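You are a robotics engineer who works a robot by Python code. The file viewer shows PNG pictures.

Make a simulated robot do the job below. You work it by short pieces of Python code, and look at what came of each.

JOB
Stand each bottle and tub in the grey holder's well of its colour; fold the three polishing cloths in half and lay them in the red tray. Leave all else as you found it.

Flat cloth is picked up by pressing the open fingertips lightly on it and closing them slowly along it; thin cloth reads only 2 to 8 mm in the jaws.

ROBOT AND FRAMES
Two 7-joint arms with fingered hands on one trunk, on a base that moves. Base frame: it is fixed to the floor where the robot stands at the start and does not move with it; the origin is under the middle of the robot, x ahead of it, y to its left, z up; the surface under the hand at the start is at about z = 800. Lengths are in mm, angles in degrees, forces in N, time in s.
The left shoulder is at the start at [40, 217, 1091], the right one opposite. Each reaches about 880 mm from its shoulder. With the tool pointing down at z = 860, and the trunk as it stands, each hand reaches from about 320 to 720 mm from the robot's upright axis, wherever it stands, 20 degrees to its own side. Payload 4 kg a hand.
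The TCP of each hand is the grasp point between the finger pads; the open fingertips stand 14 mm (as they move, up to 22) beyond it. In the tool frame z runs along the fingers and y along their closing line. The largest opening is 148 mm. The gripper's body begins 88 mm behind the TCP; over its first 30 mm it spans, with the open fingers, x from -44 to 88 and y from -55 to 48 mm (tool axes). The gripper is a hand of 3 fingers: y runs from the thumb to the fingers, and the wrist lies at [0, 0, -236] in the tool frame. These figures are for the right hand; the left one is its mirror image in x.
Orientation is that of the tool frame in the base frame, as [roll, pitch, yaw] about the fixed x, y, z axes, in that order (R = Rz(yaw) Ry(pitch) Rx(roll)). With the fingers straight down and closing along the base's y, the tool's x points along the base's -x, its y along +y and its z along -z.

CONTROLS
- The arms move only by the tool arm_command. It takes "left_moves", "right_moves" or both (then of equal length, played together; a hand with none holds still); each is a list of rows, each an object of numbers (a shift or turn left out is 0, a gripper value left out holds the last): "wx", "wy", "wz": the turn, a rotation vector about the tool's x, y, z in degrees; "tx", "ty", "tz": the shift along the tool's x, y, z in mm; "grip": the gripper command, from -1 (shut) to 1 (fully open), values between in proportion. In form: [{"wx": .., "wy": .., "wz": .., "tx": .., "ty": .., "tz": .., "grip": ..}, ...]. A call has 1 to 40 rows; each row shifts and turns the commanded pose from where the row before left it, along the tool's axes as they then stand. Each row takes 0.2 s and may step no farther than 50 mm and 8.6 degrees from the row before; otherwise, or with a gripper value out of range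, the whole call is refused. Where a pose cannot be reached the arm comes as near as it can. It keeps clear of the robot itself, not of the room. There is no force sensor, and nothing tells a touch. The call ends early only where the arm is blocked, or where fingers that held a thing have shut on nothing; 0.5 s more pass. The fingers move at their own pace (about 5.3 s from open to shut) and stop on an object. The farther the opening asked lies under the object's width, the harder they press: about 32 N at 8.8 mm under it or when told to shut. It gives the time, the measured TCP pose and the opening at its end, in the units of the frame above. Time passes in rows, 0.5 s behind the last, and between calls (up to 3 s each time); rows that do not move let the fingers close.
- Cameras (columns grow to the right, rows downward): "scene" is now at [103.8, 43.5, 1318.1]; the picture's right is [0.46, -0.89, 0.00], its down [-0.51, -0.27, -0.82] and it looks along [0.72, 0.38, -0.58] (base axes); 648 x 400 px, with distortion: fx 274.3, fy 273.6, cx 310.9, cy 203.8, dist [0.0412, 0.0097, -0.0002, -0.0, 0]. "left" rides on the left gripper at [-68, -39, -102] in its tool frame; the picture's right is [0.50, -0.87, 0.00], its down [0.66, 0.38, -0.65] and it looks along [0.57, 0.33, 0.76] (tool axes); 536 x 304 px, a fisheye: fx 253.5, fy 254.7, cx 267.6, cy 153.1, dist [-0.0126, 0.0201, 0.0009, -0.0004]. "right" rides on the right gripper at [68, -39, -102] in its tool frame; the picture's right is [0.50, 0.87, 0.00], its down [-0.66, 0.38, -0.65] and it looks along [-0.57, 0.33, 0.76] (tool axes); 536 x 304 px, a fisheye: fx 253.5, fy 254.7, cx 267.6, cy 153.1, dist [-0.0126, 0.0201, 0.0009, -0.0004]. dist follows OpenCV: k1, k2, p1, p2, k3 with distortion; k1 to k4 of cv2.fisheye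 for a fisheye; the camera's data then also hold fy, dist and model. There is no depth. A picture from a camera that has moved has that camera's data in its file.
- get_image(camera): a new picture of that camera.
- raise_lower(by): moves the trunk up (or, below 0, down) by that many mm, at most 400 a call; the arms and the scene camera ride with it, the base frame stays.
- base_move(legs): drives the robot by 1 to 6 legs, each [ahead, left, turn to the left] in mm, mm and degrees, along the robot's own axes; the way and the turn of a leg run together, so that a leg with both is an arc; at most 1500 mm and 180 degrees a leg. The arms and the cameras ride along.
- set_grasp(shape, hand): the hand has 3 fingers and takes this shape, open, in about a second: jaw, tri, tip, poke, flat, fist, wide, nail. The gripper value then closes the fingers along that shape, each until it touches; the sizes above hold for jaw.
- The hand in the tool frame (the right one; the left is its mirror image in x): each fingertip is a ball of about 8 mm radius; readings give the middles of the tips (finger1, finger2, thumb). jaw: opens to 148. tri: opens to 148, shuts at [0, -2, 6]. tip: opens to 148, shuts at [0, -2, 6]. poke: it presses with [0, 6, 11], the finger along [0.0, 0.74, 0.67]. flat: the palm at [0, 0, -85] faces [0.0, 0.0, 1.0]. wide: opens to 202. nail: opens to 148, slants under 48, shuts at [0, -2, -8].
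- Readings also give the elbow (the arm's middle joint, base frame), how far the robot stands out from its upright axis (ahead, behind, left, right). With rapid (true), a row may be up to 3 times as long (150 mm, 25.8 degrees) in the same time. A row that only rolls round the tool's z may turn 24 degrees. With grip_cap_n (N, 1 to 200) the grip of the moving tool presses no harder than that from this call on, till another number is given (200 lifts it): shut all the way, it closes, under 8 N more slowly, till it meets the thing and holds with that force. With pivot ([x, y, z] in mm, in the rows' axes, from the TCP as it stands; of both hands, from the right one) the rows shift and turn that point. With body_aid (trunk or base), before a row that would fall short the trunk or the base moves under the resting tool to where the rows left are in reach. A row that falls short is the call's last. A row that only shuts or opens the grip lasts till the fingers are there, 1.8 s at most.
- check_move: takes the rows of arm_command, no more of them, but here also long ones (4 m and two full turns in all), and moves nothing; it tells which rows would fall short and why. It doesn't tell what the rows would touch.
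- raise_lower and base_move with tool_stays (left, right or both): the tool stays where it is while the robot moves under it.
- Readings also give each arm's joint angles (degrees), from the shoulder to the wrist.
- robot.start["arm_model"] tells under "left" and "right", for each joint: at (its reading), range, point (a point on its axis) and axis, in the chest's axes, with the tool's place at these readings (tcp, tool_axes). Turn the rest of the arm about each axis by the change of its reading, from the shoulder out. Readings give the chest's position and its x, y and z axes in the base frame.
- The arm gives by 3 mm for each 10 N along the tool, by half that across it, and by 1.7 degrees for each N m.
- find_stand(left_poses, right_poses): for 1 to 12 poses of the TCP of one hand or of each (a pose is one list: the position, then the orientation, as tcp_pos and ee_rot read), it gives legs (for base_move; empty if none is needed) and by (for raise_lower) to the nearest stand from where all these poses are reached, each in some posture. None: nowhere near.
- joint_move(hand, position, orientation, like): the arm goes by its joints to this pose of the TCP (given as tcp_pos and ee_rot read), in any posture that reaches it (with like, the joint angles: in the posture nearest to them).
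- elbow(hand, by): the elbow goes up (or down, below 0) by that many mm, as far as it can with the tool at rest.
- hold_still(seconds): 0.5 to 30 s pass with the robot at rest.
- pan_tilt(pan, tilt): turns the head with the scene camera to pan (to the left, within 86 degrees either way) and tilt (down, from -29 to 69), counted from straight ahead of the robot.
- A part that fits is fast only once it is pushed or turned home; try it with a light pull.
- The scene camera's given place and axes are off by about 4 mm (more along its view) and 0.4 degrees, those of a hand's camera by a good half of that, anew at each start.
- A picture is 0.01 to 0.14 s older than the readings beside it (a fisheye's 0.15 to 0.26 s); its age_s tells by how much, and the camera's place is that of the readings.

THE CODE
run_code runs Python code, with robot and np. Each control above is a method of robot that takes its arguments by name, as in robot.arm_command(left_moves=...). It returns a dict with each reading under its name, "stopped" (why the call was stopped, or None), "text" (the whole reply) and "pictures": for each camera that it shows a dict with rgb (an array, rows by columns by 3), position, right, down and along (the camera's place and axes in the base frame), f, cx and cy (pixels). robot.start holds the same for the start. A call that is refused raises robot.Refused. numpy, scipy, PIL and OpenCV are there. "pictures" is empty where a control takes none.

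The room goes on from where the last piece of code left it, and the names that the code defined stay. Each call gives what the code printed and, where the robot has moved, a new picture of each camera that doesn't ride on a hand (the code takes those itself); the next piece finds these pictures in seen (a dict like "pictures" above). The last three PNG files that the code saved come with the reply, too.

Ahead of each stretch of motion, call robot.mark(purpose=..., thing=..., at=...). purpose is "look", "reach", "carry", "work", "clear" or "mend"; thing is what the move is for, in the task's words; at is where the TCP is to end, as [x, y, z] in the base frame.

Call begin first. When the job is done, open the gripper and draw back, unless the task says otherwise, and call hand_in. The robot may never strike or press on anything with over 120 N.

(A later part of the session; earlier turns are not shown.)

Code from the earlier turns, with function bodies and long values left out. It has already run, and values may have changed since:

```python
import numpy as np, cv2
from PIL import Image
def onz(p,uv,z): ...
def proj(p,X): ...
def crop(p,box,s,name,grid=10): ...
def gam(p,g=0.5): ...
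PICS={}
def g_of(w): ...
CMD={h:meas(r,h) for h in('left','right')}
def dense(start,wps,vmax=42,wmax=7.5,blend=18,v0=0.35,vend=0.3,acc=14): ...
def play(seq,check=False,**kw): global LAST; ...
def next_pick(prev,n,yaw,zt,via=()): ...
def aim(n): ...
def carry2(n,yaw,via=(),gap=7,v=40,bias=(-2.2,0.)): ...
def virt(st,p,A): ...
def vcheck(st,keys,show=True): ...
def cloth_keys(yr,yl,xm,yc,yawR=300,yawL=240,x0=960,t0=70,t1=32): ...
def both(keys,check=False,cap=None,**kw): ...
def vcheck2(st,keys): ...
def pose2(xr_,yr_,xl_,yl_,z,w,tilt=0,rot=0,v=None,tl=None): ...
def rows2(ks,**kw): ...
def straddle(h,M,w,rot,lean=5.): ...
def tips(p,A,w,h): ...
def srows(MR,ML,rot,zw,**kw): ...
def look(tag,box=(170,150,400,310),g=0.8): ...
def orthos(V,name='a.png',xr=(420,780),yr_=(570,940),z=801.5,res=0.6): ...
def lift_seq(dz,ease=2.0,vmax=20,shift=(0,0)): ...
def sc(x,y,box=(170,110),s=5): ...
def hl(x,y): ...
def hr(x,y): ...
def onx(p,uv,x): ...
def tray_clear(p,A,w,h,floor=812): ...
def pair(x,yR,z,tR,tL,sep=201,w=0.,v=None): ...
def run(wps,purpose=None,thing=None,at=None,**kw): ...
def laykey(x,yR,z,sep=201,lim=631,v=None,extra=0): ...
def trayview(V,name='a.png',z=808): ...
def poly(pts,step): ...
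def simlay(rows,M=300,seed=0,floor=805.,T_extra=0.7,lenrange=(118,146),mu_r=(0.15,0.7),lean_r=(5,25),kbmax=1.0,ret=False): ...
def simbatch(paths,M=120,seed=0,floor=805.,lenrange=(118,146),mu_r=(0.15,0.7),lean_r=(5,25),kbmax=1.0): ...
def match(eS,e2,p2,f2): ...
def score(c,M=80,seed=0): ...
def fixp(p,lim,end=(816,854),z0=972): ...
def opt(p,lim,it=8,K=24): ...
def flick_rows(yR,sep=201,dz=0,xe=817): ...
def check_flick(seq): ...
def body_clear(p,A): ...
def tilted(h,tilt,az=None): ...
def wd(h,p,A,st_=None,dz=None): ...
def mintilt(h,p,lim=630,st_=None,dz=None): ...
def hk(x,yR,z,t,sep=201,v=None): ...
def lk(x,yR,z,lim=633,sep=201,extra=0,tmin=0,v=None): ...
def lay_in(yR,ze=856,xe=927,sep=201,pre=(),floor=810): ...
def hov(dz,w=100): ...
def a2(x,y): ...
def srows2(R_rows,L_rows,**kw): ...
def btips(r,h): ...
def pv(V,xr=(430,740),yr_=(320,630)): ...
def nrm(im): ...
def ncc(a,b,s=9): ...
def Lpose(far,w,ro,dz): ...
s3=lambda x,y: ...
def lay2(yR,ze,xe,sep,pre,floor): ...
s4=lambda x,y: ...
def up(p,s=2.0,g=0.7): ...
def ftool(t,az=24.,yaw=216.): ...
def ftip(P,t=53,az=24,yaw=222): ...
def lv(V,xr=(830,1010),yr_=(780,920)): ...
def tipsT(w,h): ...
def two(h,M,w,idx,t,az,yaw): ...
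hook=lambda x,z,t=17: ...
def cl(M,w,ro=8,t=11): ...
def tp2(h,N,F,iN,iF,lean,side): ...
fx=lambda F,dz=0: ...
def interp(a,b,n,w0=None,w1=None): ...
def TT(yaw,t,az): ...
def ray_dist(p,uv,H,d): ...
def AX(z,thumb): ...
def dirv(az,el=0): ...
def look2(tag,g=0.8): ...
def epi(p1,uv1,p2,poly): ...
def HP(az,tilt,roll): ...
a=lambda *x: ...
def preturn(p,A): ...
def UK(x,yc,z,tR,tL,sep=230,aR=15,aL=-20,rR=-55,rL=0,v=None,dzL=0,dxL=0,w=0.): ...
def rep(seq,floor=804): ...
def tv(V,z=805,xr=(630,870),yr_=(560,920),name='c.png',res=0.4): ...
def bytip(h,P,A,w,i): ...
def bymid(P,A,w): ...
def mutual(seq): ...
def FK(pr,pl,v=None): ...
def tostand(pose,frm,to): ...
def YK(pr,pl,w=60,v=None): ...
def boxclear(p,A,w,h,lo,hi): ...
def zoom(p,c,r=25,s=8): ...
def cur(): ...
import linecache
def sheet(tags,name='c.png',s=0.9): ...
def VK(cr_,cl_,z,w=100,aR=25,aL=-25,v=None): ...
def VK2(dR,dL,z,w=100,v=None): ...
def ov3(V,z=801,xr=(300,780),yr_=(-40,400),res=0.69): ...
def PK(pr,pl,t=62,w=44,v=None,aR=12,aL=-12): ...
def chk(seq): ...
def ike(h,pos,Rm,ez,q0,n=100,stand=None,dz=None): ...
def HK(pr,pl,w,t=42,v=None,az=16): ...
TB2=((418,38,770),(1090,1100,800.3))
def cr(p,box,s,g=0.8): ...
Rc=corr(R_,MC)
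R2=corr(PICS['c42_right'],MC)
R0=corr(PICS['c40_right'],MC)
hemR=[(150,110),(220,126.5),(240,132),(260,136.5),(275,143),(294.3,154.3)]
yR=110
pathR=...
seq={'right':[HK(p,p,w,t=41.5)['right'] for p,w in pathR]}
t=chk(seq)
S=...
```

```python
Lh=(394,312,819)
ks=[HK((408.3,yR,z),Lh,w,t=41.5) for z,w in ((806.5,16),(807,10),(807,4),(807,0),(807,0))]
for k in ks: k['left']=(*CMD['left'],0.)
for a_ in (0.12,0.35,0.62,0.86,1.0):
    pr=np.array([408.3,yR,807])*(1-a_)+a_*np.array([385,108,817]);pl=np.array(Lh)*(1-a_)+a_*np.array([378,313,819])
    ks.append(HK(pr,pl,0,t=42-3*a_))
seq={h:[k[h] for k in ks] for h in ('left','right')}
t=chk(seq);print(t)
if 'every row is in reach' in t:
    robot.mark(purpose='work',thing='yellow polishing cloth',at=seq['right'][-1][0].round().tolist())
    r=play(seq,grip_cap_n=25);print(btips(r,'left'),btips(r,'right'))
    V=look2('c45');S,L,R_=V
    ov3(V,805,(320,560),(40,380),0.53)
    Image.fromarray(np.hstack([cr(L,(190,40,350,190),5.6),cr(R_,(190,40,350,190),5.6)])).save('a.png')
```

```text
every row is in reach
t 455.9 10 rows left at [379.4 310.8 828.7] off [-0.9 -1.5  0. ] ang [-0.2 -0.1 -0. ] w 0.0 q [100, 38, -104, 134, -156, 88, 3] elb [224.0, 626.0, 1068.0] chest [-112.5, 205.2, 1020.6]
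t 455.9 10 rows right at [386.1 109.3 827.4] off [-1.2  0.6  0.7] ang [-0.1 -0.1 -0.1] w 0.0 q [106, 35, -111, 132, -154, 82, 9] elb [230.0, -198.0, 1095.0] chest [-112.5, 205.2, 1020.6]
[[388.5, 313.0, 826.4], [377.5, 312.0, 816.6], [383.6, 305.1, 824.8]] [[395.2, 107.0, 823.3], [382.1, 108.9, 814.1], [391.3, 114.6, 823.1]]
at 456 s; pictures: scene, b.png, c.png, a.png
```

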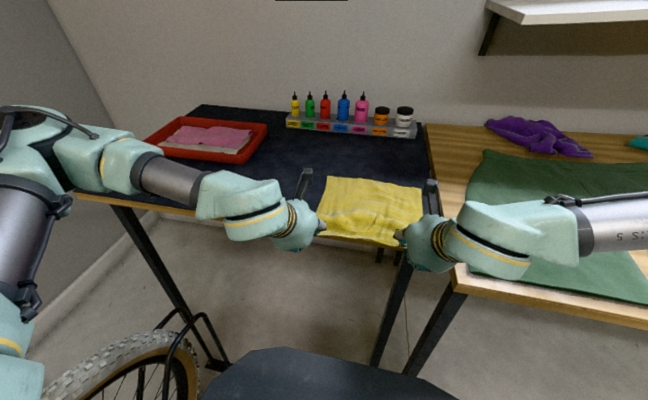

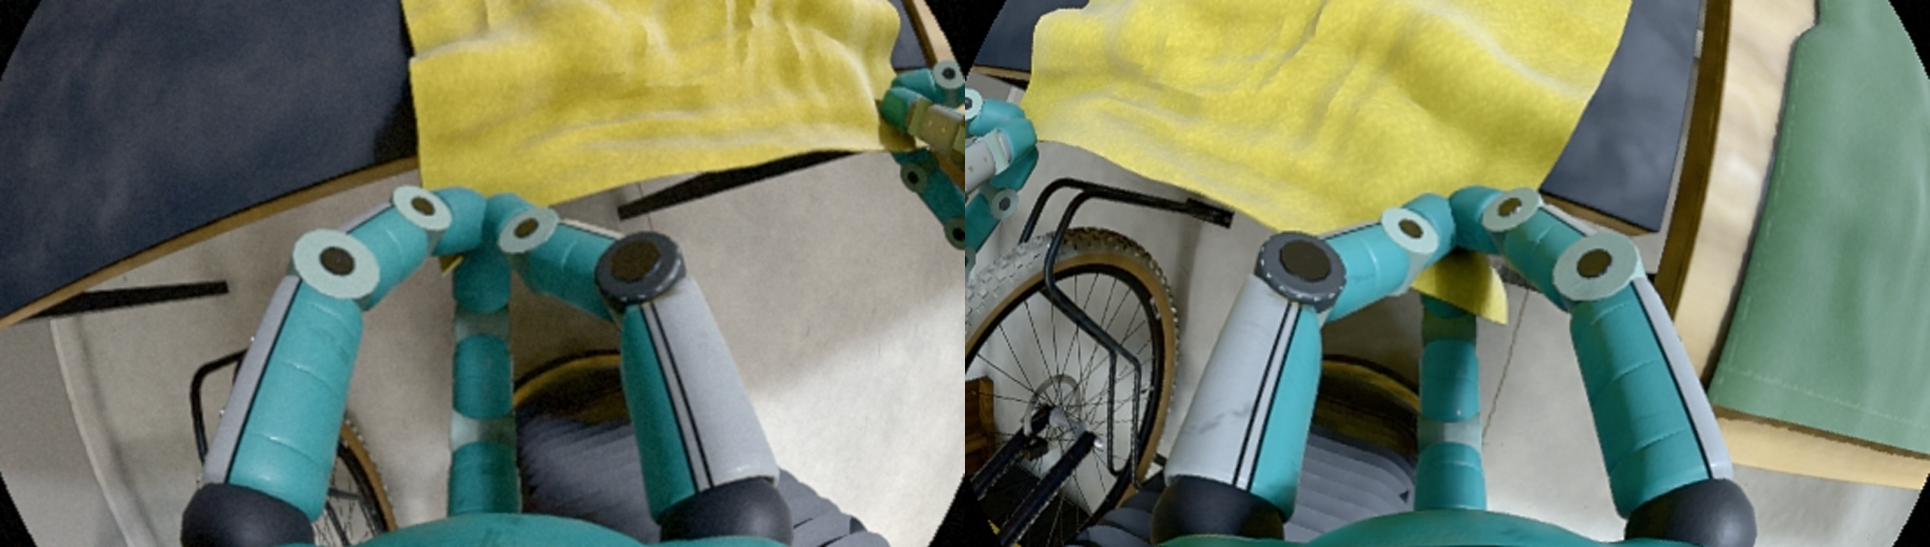

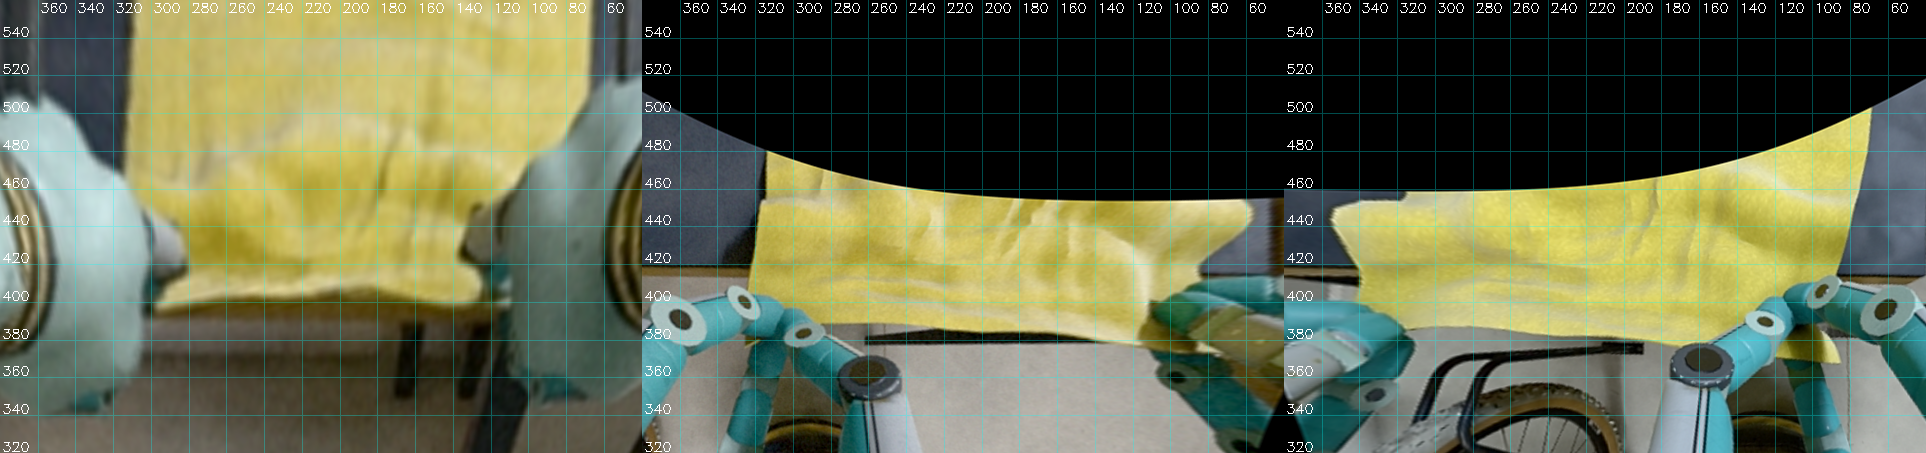

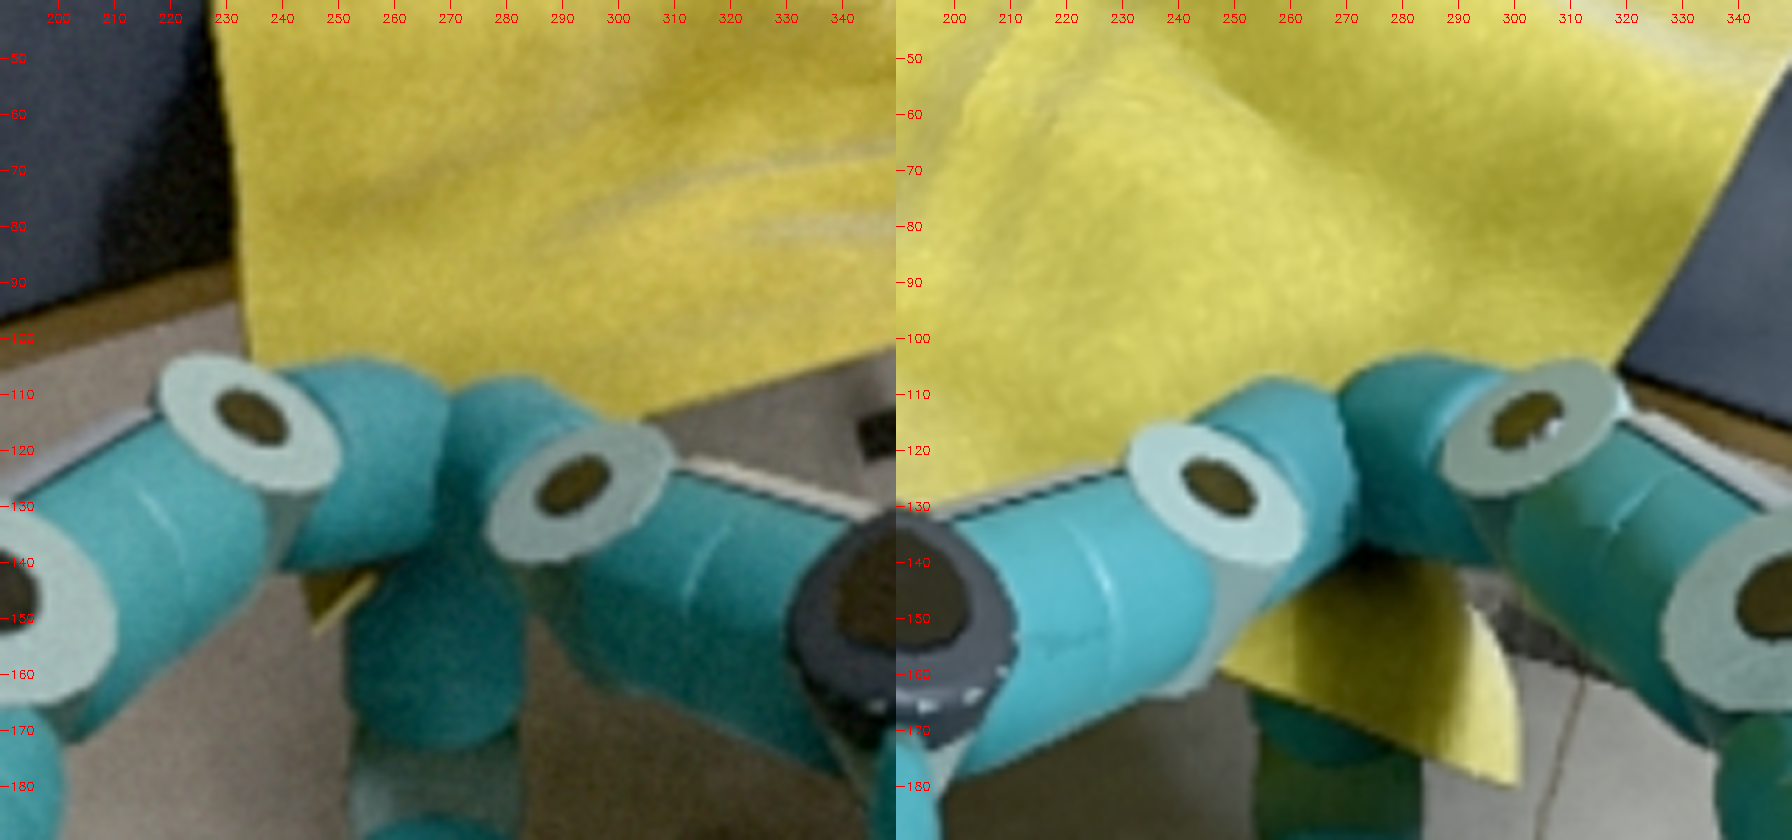

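```python
pathL=[((378,312,817),7),((377,312,814),14),((376,312,808),21),((375.5,312,800),28),((375.5,311.5,792),35),((376,311,785),42),((377,310.5,780),48),((378,310,778),52)]
seq={'left':[HK(p,p,w,t=39)['left'] for p,w in pathL]}
t=chk(seq);print(t,[boxclear(*k,'left',*TB2) for k in seq['left']])
if 'every row is in reach' in t:
    robot.mark(purpose='mend',thing='yellow polishing cloth',at=seq['left'][-1][0].round().tolist())
    r=play(seq);print(btips(r,'left'),btips(r,'right'))
    V=look2('c46');S,L,R_=V
    Image.fromarray(np.hstack([cr(L,(190,40,350,190),5.6),cr(R_,(0,10,160,160),5.6)])).save('a.png')
    crop(gam(S,0.8),(295,205,365,270),14,'c.png',10)
```

```text
every row is in reach [26.3, 24.2, 19.8, 13.5, 7.1, 1.8, -0.6, -0.7]
t 457.8 8 rows left at [399.  302.5 804. ] off [-0.8 -1.3 -0.1] ang [-0.2 -0.1  0.1] w 53.5 q [96, 37, -105, 129, -158, 86, 2] elb [233.0, 616.0, 1049.0] chest [-112.3, 205.1, 1020.6]
[[423.5, 325.8, 810.0], [377.1, 308.7, 779.4], [406.7, 269.6, 810.5]] [[395.3, 106.5, 823.3], [382.1, 108.4, 814.1], [391.4, 114.1, 823.1]]
at 458 s; pictures: scene, b.png, a.png, c.png
```

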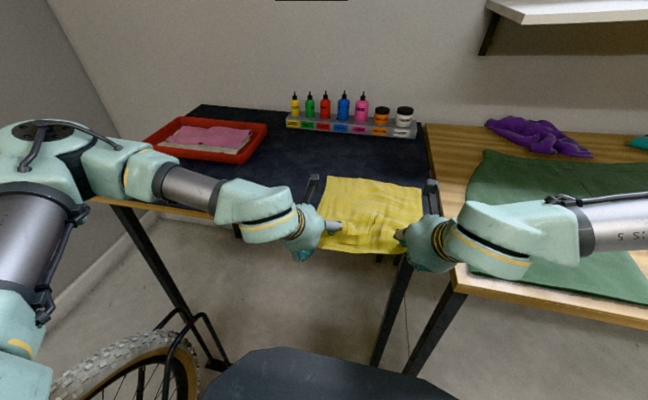

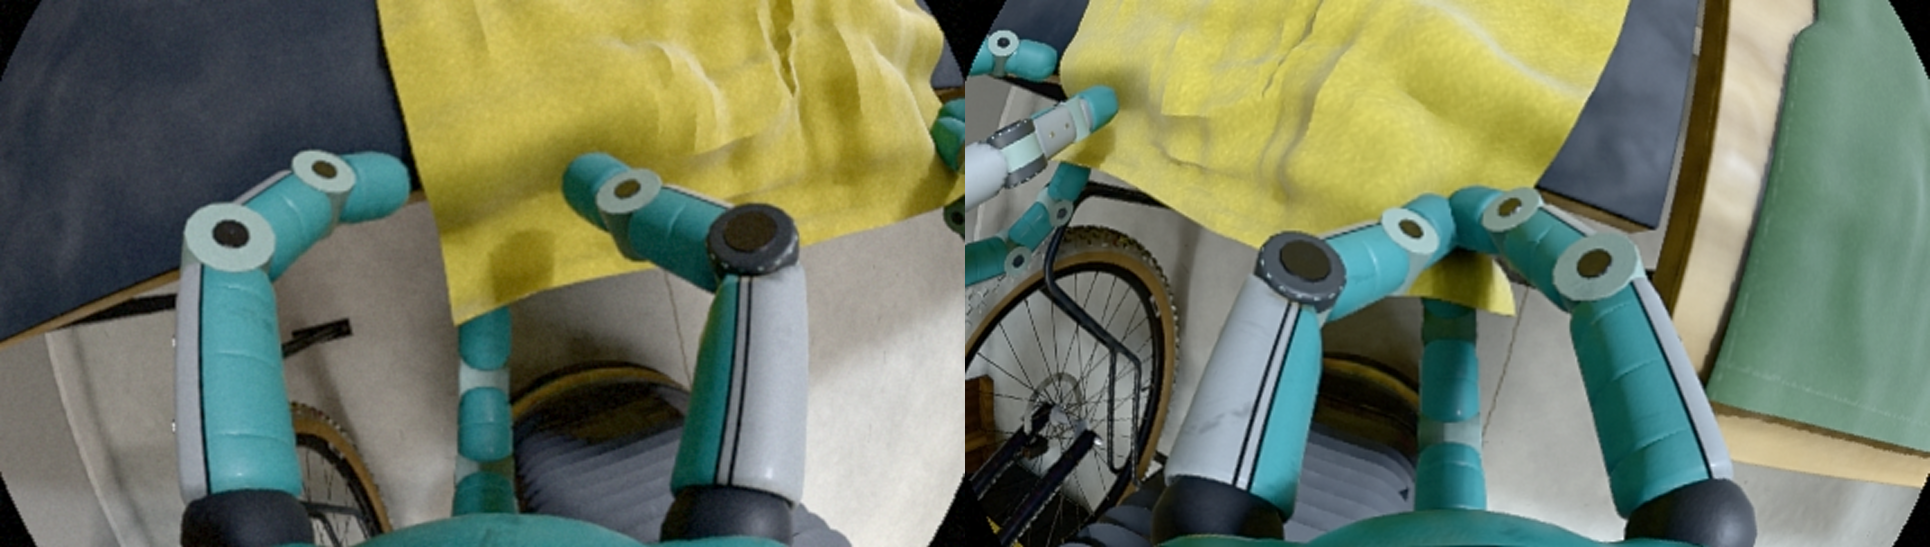

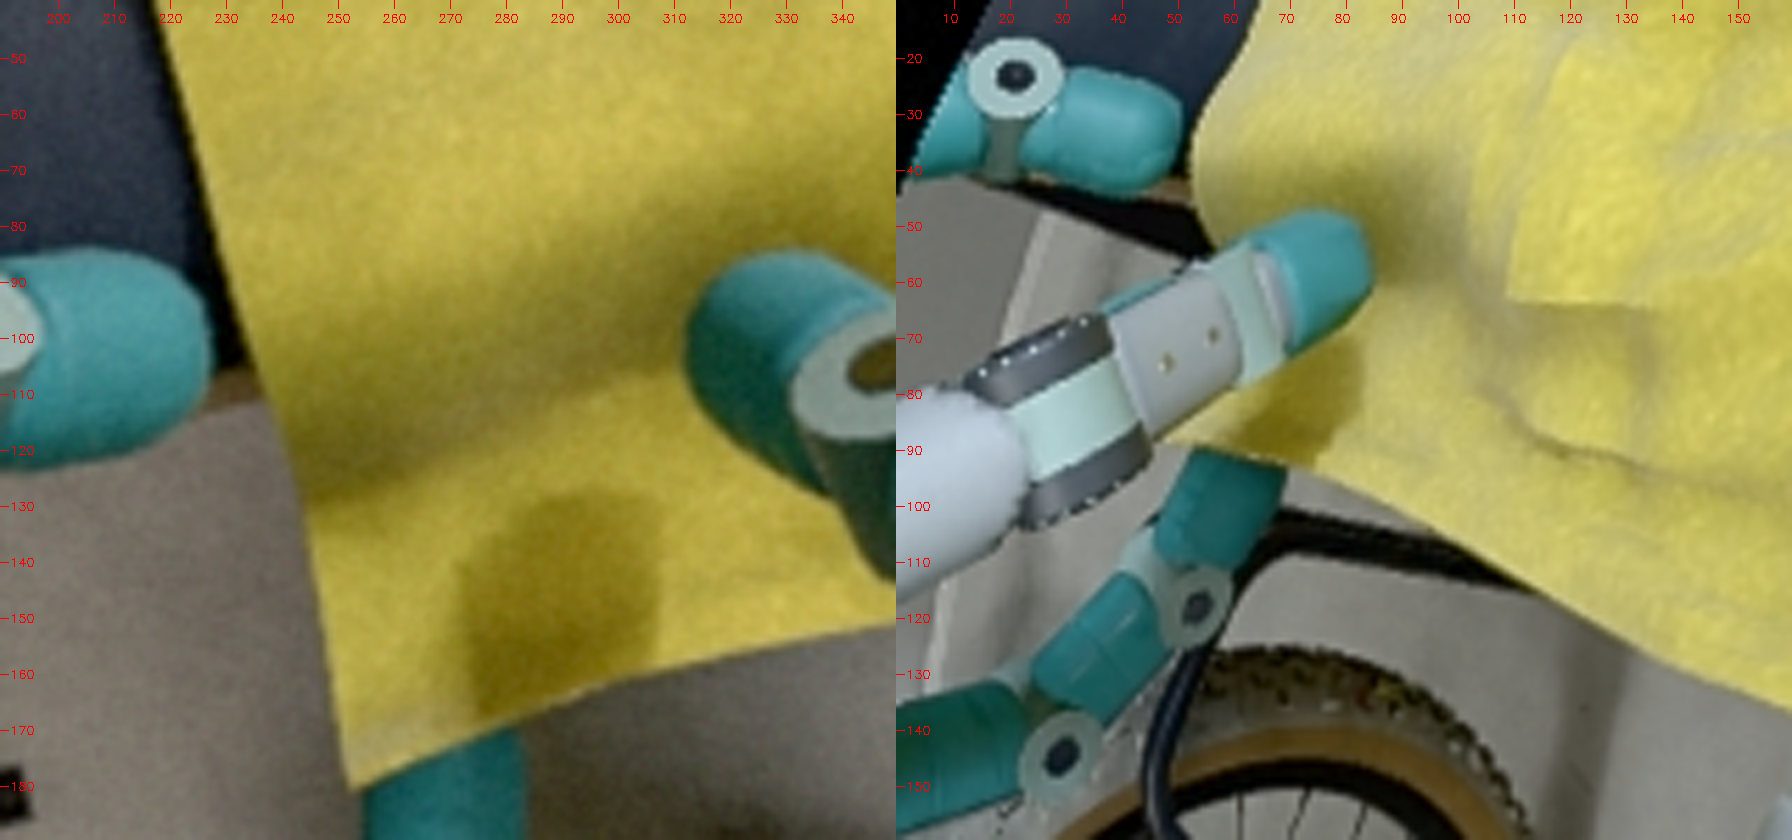

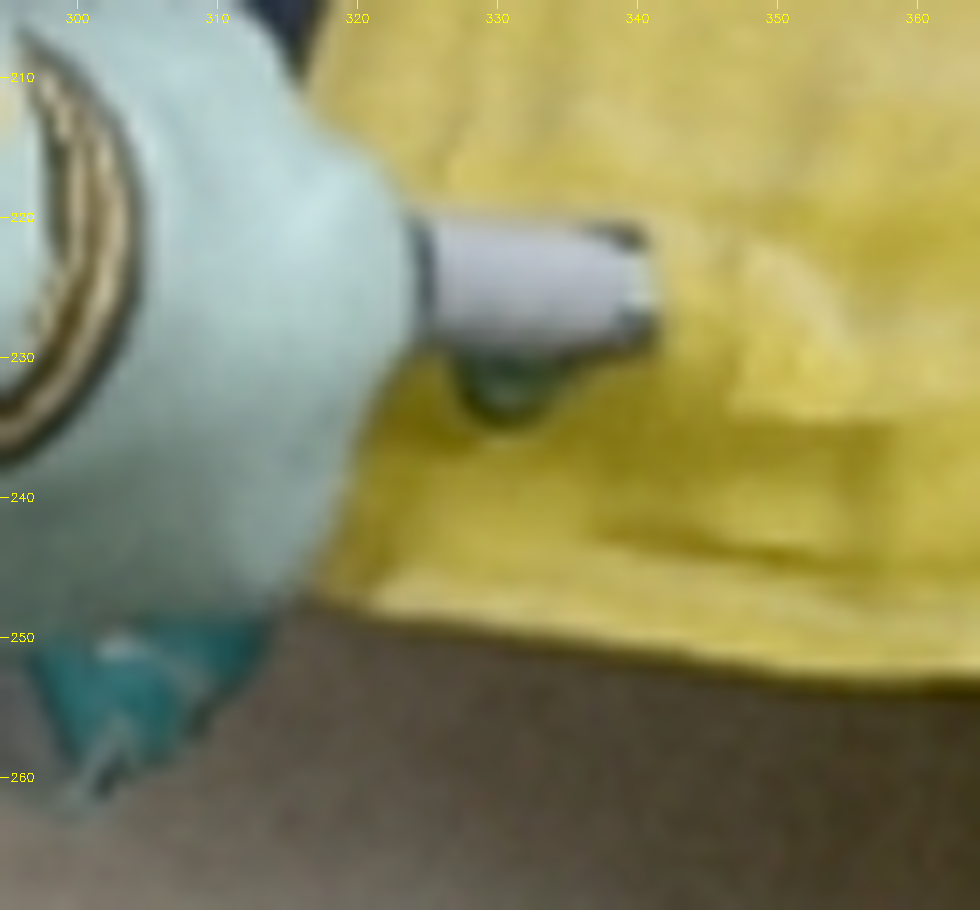

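```python
pathL=[((382,307,776.5),52),((387,304,777),52),((390,302.5,781),46),((390.5,302,788),40),((390.5,302,795),33),((390,302,802),26),((390,302,806),20),((390,302,808),20)]
seq={'left':[HK(p,p,w,t=39)['left'] for p,w in pathL]}
t=chk(seq);print(t,[boxclear(*k,'left',*TB2) for k in seq['left']])
if 'every row is in reach' in t:
    robot.mark(purpose='mend',thing='yellow polishing cloth',at=seq['left'][-1][0].round().tolist())
    r=play(seq);print(btips(r,'left'),btips(r,'right'))
    V=look2('c47');S,L,R_=V
    Image.fromarray(np.hstack([cr(L,(190,60,350,210),5.6),cr(R_,(0,10,160,160),5.6)])).save('a.png')
```

```text
every row is in reach [-2.2, -1.7, -0.5, 3.6, 7.3, 11.0, 12.5, 14.4]
t 460.0 8 rows left at [399.2 298.  824.5] off [-0.6 -1.2  0.5] ang [-0.2 -0.1  0.1] w 9.4 q [99, 36, -104, 129, -155, 86, 2] elb [233.0, 613.0, 1065.1] chest [-112.4, 205.2, 1021.4]
[[406.8, 302.8, 823.6], [394.3, 299.5, 815.2], [403.5, 287.7, 824.7]] [[395.3, 106.5, 823.3], [382.1, 108.4, 814.1], [391.4, 114.1, 823.1]]
at 460 s; pictures: scene, b.png, a.png
```

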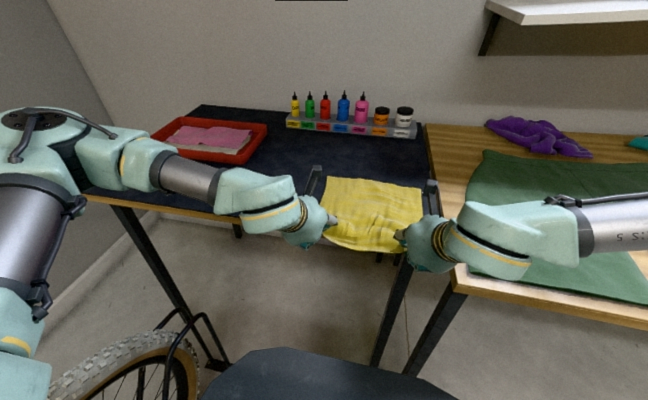

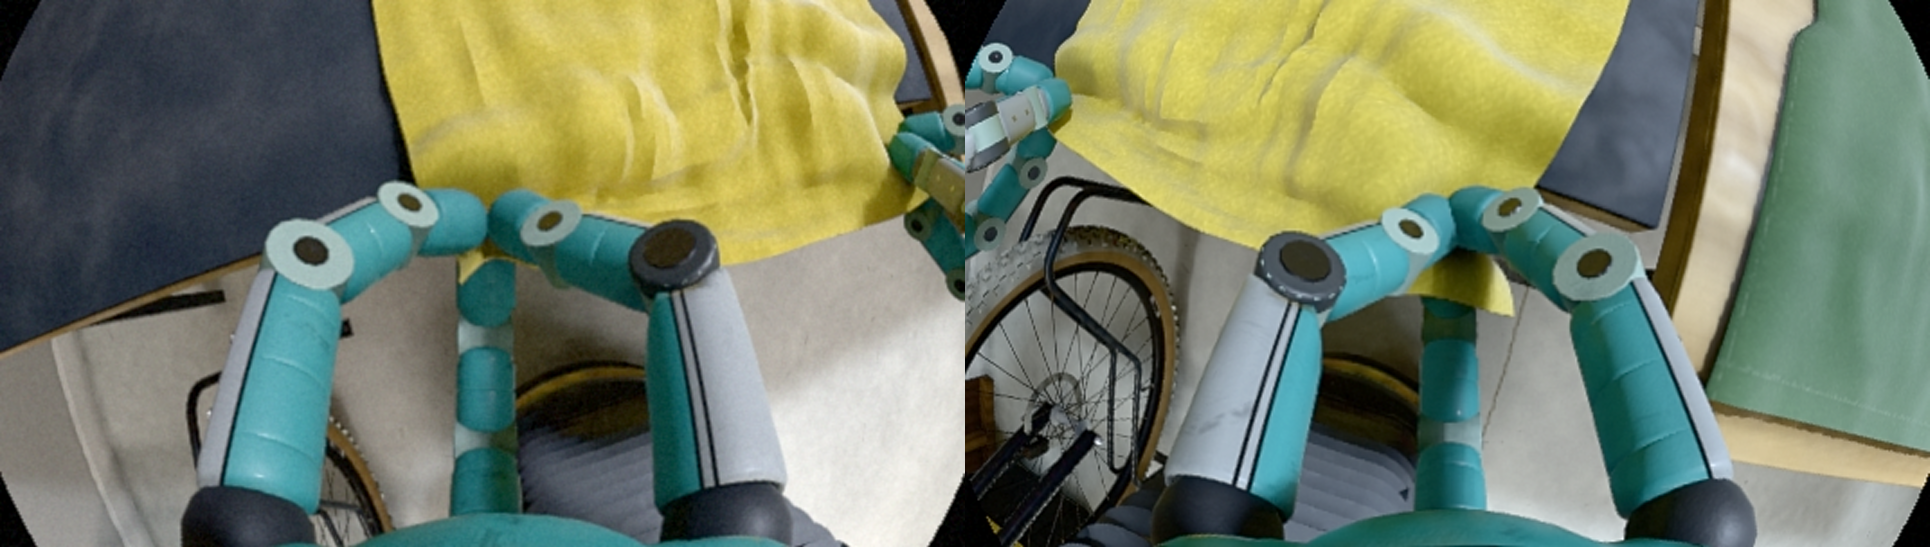

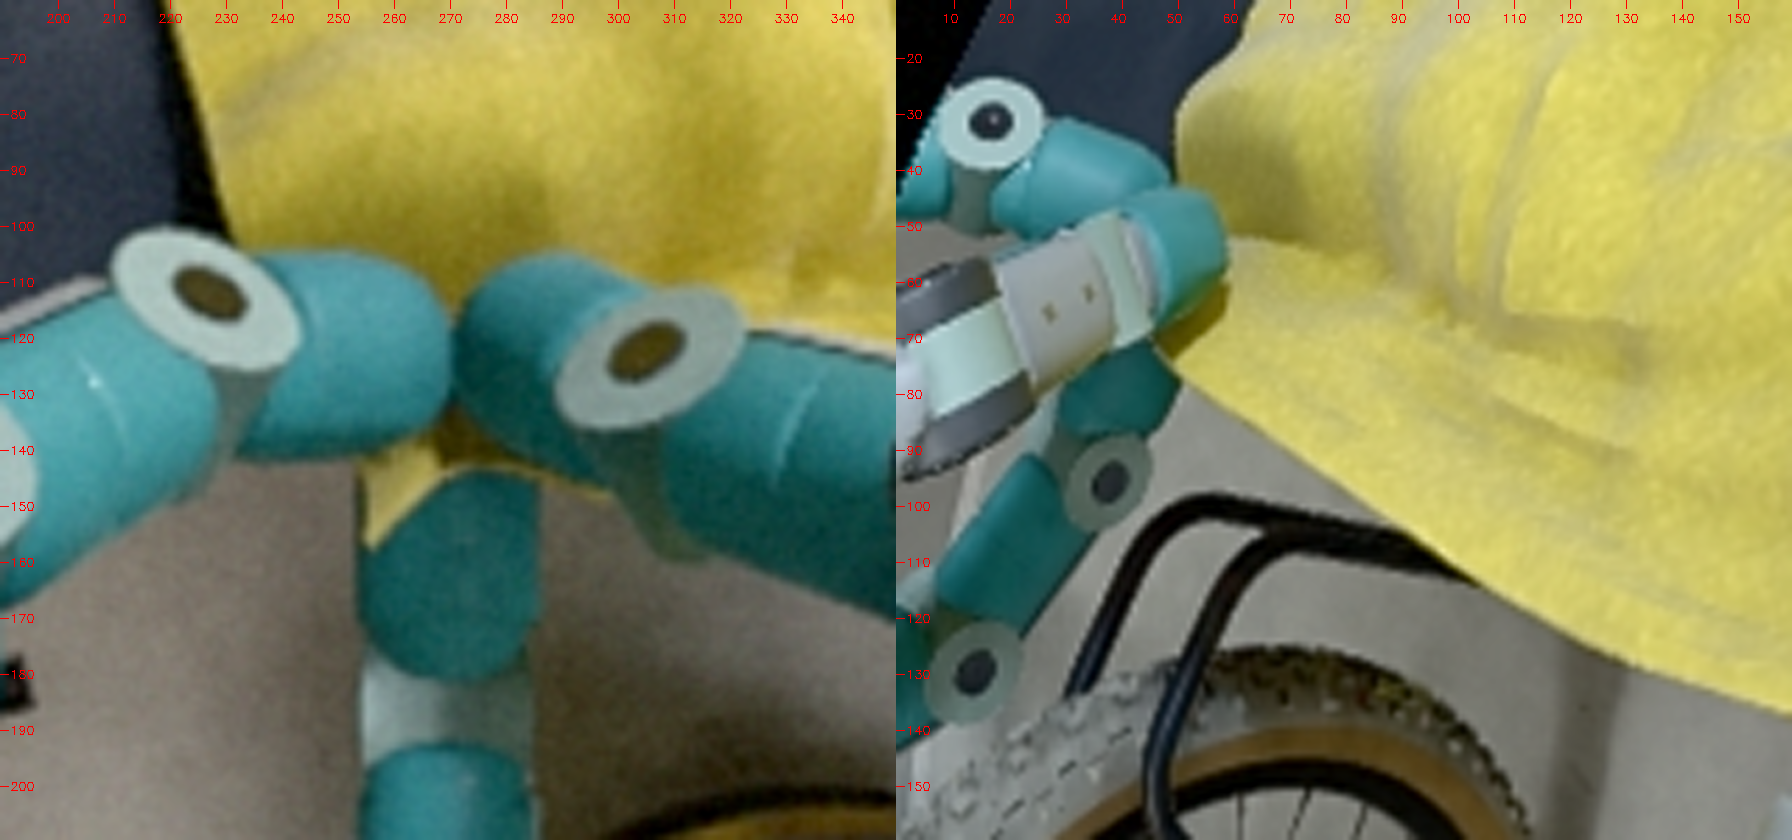

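```python
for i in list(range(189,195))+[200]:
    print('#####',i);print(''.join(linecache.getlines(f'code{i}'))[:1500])
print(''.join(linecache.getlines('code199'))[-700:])
Image.fromarray(np.vstack([np.hstack([cv2.resize(gam(PICS[t+'_'+c],0.8)['rgb'],(643,365)) for c in ('scene','left','right')]) for t in ('c23','c24','c25')])).save('a.png')
Image.fromarray(np.vstack([np.hstack([cv2.resize(gam(PICS[t+'_'+c],0.8)['rgb'],(643,365)) for c in ('scene','left','right')]) for t in ('c26','c27','c30')])).save('b.png')
```

```text
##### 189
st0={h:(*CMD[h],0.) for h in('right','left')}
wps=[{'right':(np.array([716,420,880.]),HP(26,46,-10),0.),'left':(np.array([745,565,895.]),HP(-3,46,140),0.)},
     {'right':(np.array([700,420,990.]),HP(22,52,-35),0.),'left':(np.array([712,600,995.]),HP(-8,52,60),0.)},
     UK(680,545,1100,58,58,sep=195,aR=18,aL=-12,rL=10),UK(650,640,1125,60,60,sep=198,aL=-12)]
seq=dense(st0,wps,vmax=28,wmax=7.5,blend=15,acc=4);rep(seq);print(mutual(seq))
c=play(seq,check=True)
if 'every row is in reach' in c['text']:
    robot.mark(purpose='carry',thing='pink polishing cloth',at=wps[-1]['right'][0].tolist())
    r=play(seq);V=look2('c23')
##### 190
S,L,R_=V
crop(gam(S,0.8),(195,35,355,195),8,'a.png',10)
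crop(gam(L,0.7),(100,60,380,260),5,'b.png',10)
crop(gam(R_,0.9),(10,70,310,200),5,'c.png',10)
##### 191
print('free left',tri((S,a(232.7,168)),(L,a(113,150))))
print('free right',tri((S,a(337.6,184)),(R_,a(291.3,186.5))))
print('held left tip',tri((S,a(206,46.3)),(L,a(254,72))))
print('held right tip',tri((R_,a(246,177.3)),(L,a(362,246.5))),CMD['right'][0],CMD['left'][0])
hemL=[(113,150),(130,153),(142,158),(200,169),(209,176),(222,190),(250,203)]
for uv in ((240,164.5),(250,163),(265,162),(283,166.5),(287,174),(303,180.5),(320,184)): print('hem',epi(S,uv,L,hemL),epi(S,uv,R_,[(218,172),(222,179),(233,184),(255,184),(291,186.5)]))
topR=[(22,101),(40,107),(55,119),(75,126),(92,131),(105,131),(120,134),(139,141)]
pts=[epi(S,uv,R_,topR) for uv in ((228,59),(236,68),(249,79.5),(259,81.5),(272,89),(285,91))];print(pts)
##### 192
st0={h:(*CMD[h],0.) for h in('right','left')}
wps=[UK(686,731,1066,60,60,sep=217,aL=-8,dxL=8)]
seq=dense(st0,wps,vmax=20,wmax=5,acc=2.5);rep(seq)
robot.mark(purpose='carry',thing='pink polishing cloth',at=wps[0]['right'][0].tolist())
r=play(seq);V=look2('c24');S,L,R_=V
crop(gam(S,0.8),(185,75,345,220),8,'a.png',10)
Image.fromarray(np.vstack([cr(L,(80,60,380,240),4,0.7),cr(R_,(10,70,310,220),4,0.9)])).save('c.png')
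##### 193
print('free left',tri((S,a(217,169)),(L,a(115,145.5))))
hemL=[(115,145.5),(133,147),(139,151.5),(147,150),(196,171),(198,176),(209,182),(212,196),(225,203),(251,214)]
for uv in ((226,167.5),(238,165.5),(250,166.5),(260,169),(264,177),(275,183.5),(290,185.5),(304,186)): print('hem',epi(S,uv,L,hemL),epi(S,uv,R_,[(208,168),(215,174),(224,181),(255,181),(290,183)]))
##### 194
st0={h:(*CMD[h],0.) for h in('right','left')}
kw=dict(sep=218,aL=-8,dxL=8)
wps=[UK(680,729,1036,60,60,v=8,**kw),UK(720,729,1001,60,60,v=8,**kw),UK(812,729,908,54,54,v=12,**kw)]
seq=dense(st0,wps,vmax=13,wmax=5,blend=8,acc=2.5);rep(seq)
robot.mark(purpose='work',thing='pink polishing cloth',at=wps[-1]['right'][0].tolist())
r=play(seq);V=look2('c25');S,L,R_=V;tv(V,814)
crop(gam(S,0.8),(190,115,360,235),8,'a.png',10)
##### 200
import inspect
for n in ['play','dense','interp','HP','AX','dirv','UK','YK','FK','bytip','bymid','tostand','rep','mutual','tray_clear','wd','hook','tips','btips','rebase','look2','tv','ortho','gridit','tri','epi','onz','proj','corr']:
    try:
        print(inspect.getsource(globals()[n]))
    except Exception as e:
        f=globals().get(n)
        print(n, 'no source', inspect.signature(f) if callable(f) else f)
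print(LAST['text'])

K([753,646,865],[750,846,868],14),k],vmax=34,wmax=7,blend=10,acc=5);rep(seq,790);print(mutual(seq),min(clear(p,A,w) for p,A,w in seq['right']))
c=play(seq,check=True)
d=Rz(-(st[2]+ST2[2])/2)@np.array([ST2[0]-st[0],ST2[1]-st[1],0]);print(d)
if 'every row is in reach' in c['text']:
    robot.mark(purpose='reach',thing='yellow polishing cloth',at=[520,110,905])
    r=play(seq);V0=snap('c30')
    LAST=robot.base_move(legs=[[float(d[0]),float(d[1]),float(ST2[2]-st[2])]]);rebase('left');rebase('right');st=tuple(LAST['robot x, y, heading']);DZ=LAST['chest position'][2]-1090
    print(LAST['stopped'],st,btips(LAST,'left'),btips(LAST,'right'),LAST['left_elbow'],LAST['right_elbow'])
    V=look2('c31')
at 460 s; pictures: a.png, b.png
```

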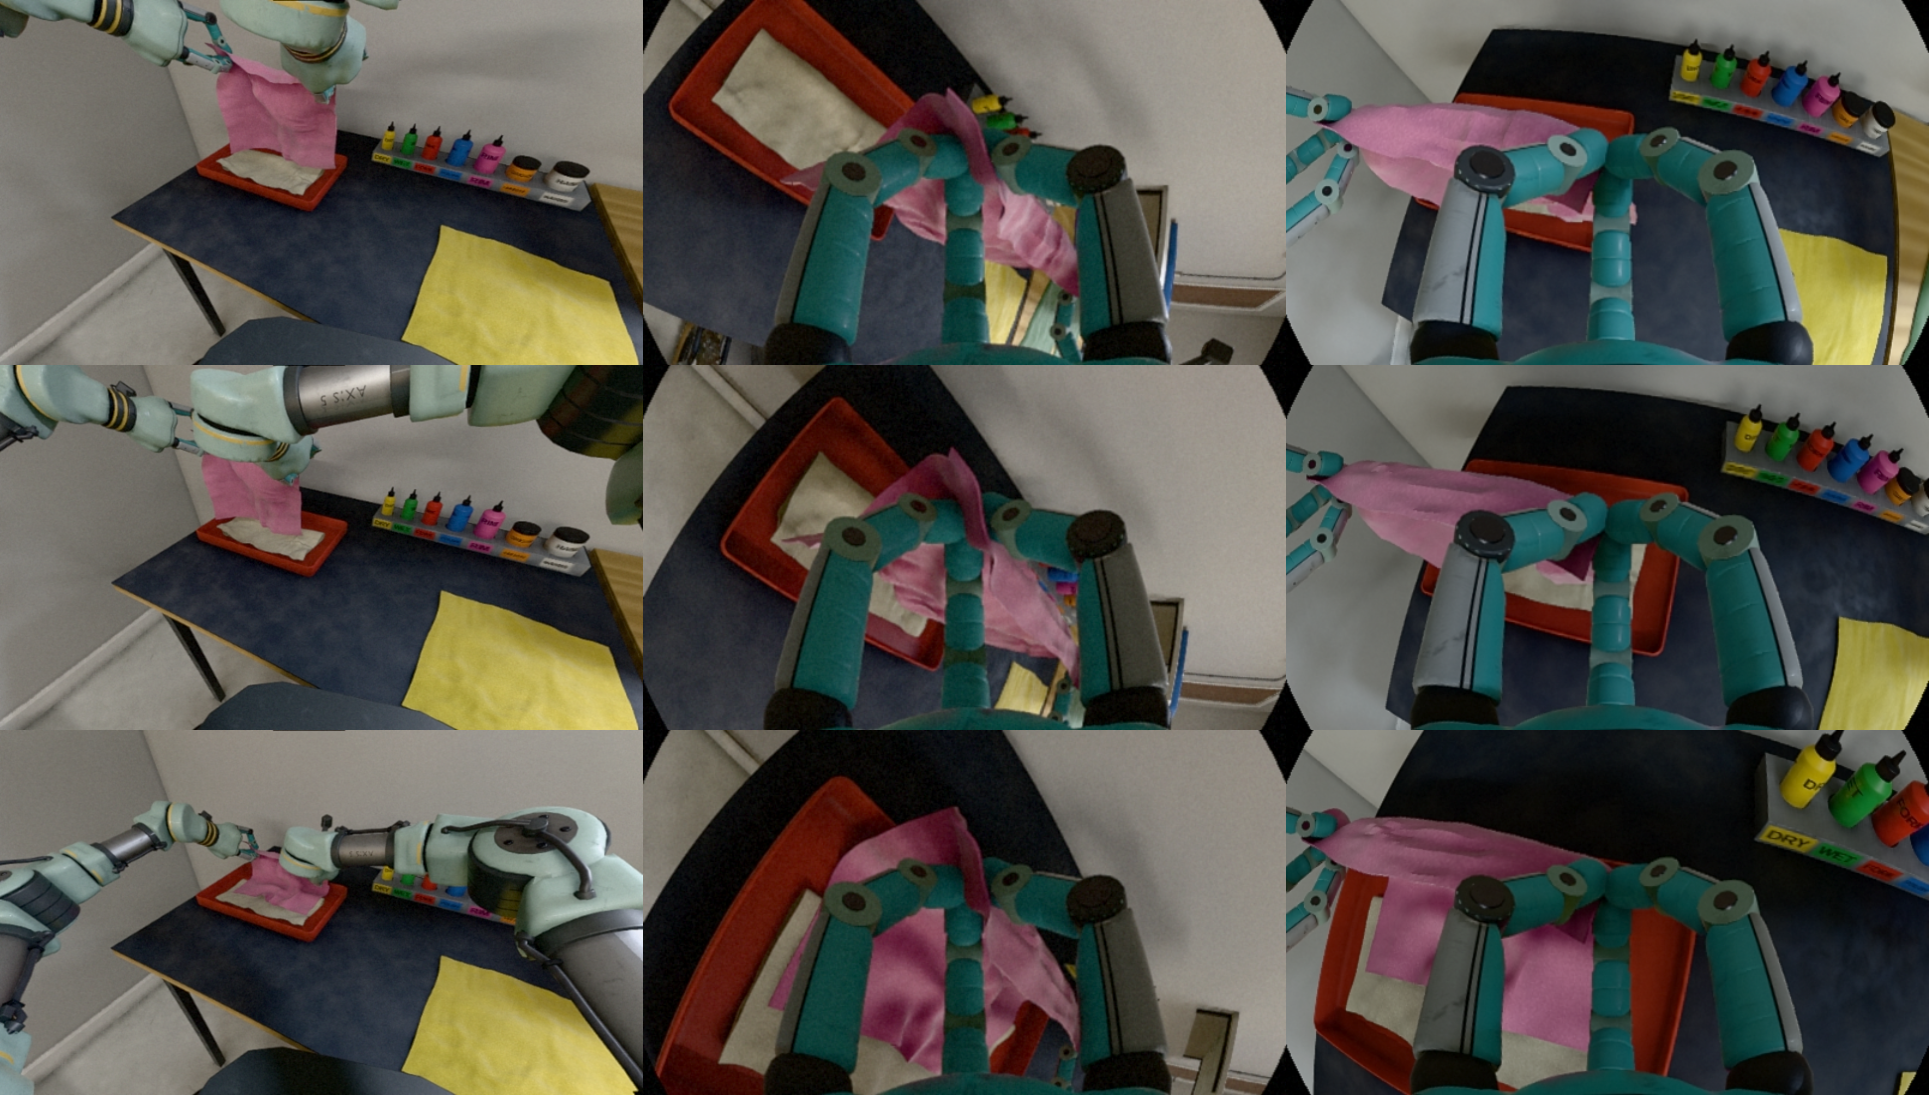

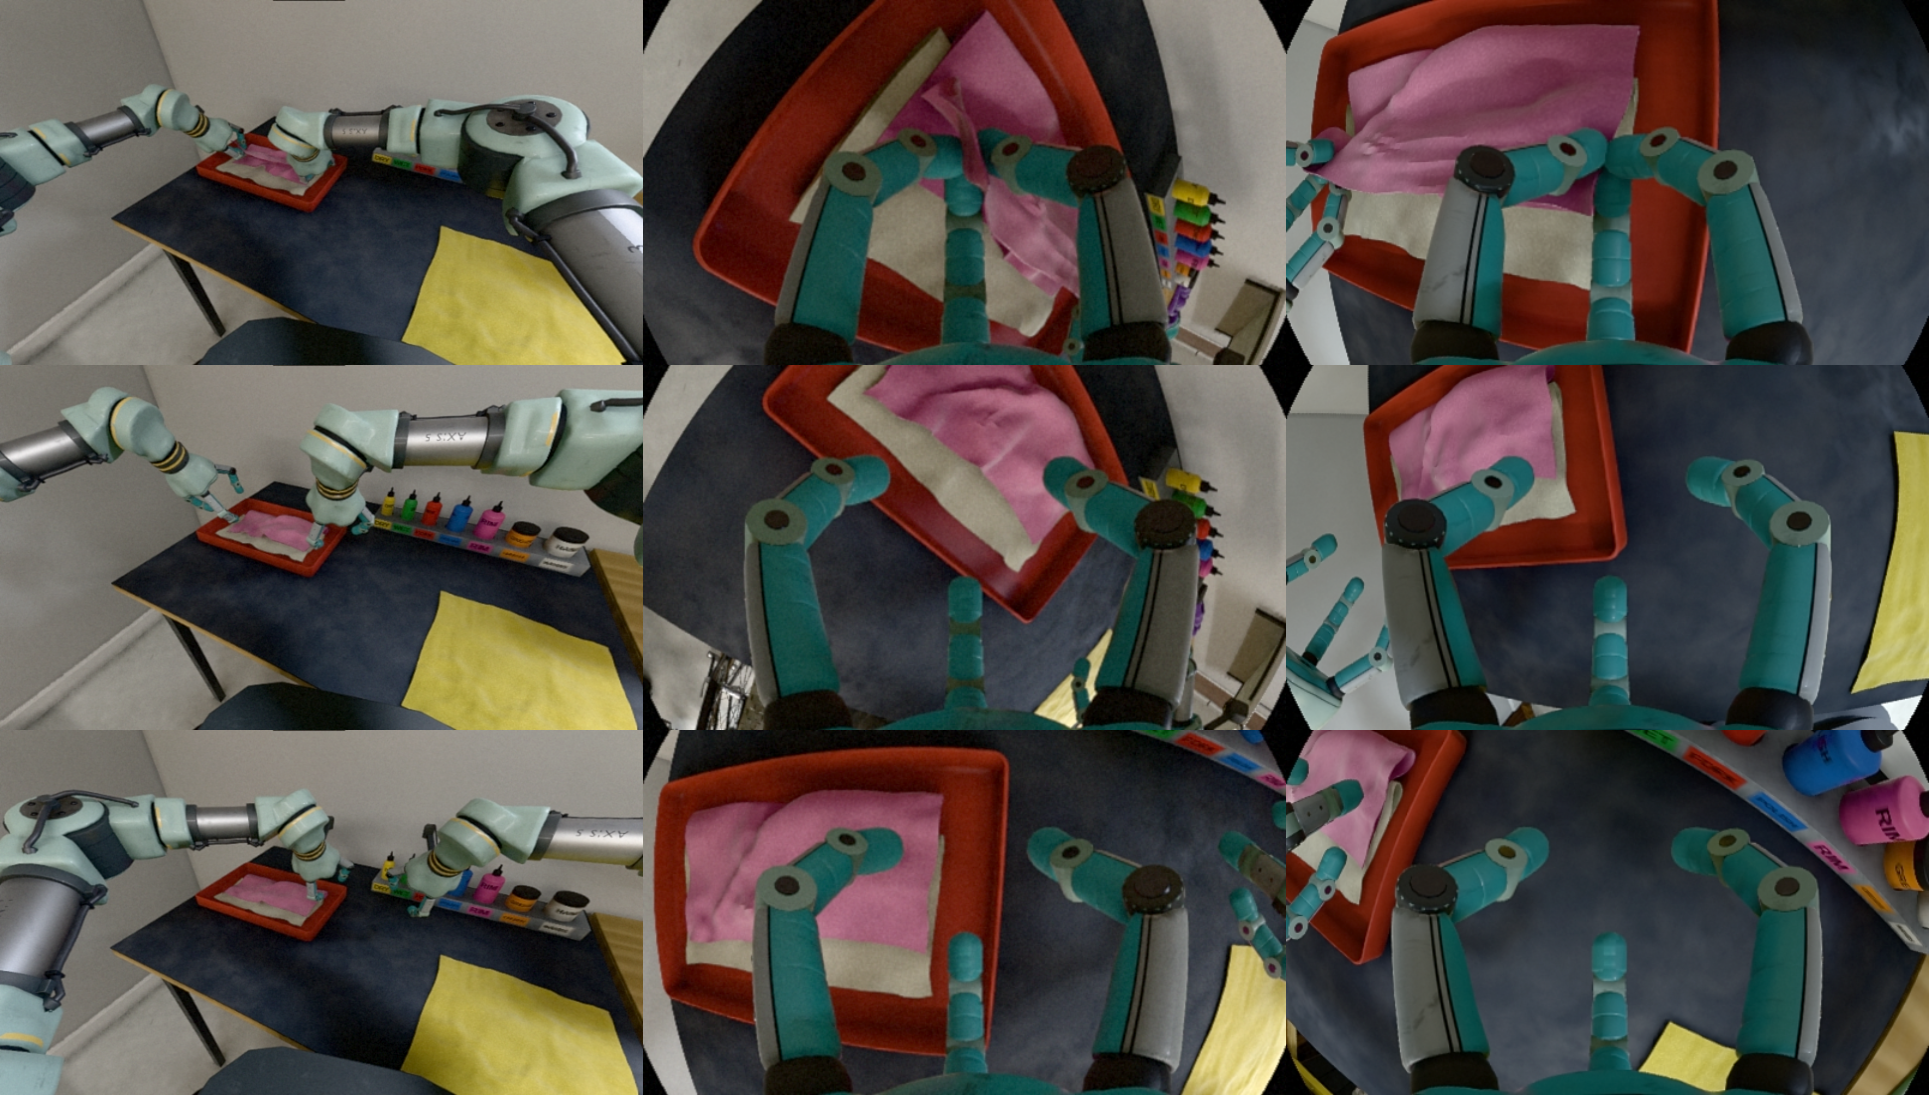

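```python
def MK(pr,pl,tR,tL=None,aR=16,aL=-16,rR=-60,rL=60,v=None,w=0.):
    k={'right':(np.array(pr,float),HP(aR,tR,rR),w),'left':(np.array(pl,float),HP(aL,tR if tL is None else tL,rL),w)}
    if v:k['v']=v
    return k
c0={h:(*CMD[h],0.) for h in ('left','right')}
s1={h:[c0[h]]*3 for h in c0}
s2=dense(c0,[MK((392,106,850),(398,303,855),39,v=8),MK((428,104,930),(428,310,938),43,v=14)],vmax=16,wmax=5,blend=8,acc=3)
seq={h:s1[h]+s2[h] for h in c0}
t=chk(seq);print(t)
if 'every row is in reach' in t:
    robot.mark(purpose='carry',thing='yellow polishing cloth',at=seq['right'][-1][0].round().tolist())
    r=play(seq,grip_cap_n=25);print(btips(r,'left'),btips(r,'right'))
    V=look2('c48');S,L,R_=V
    Image.fromarray(np.hstack([cr(L,(190,60,350,210),5.6),cr(R_,(0,30,160,180),5.6)])).save('a.png')
```

```text
every row is in reach
t 466.2 17 rows left at [426.8 308.6 937.9] off [-1.2 -1.4 -0.1] ang [-0.  0.  0.] w 0.0 q [110, 39, -97, 124, -141, 86, -9] elb [210.0, 626.0, 1123.0] chest [-112.4, 205.1, 1021.3]
t 466.2 17 rows right at [426.7 104.5 930.7] off [-1.3  0.5  0.7] ang [-0.2  0.2 -0.1] w 0.0 q [115, 37, -104, 124, -139, 80, -3] elb [206.0, -209.0, 1145.0] chest [-112.4, 205.1, 1021.3]
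[[434.2, 312.4, 935.0], [426.7, 310.5, 925.0], [432.0, 303.6, 934.6]] [[436.1, 102.3, 927.2], [423.5, 104.3, 917.2], [432.2, 109.9, 926.9]]
at 466 s; pictures: scene, b.png, a.png
```

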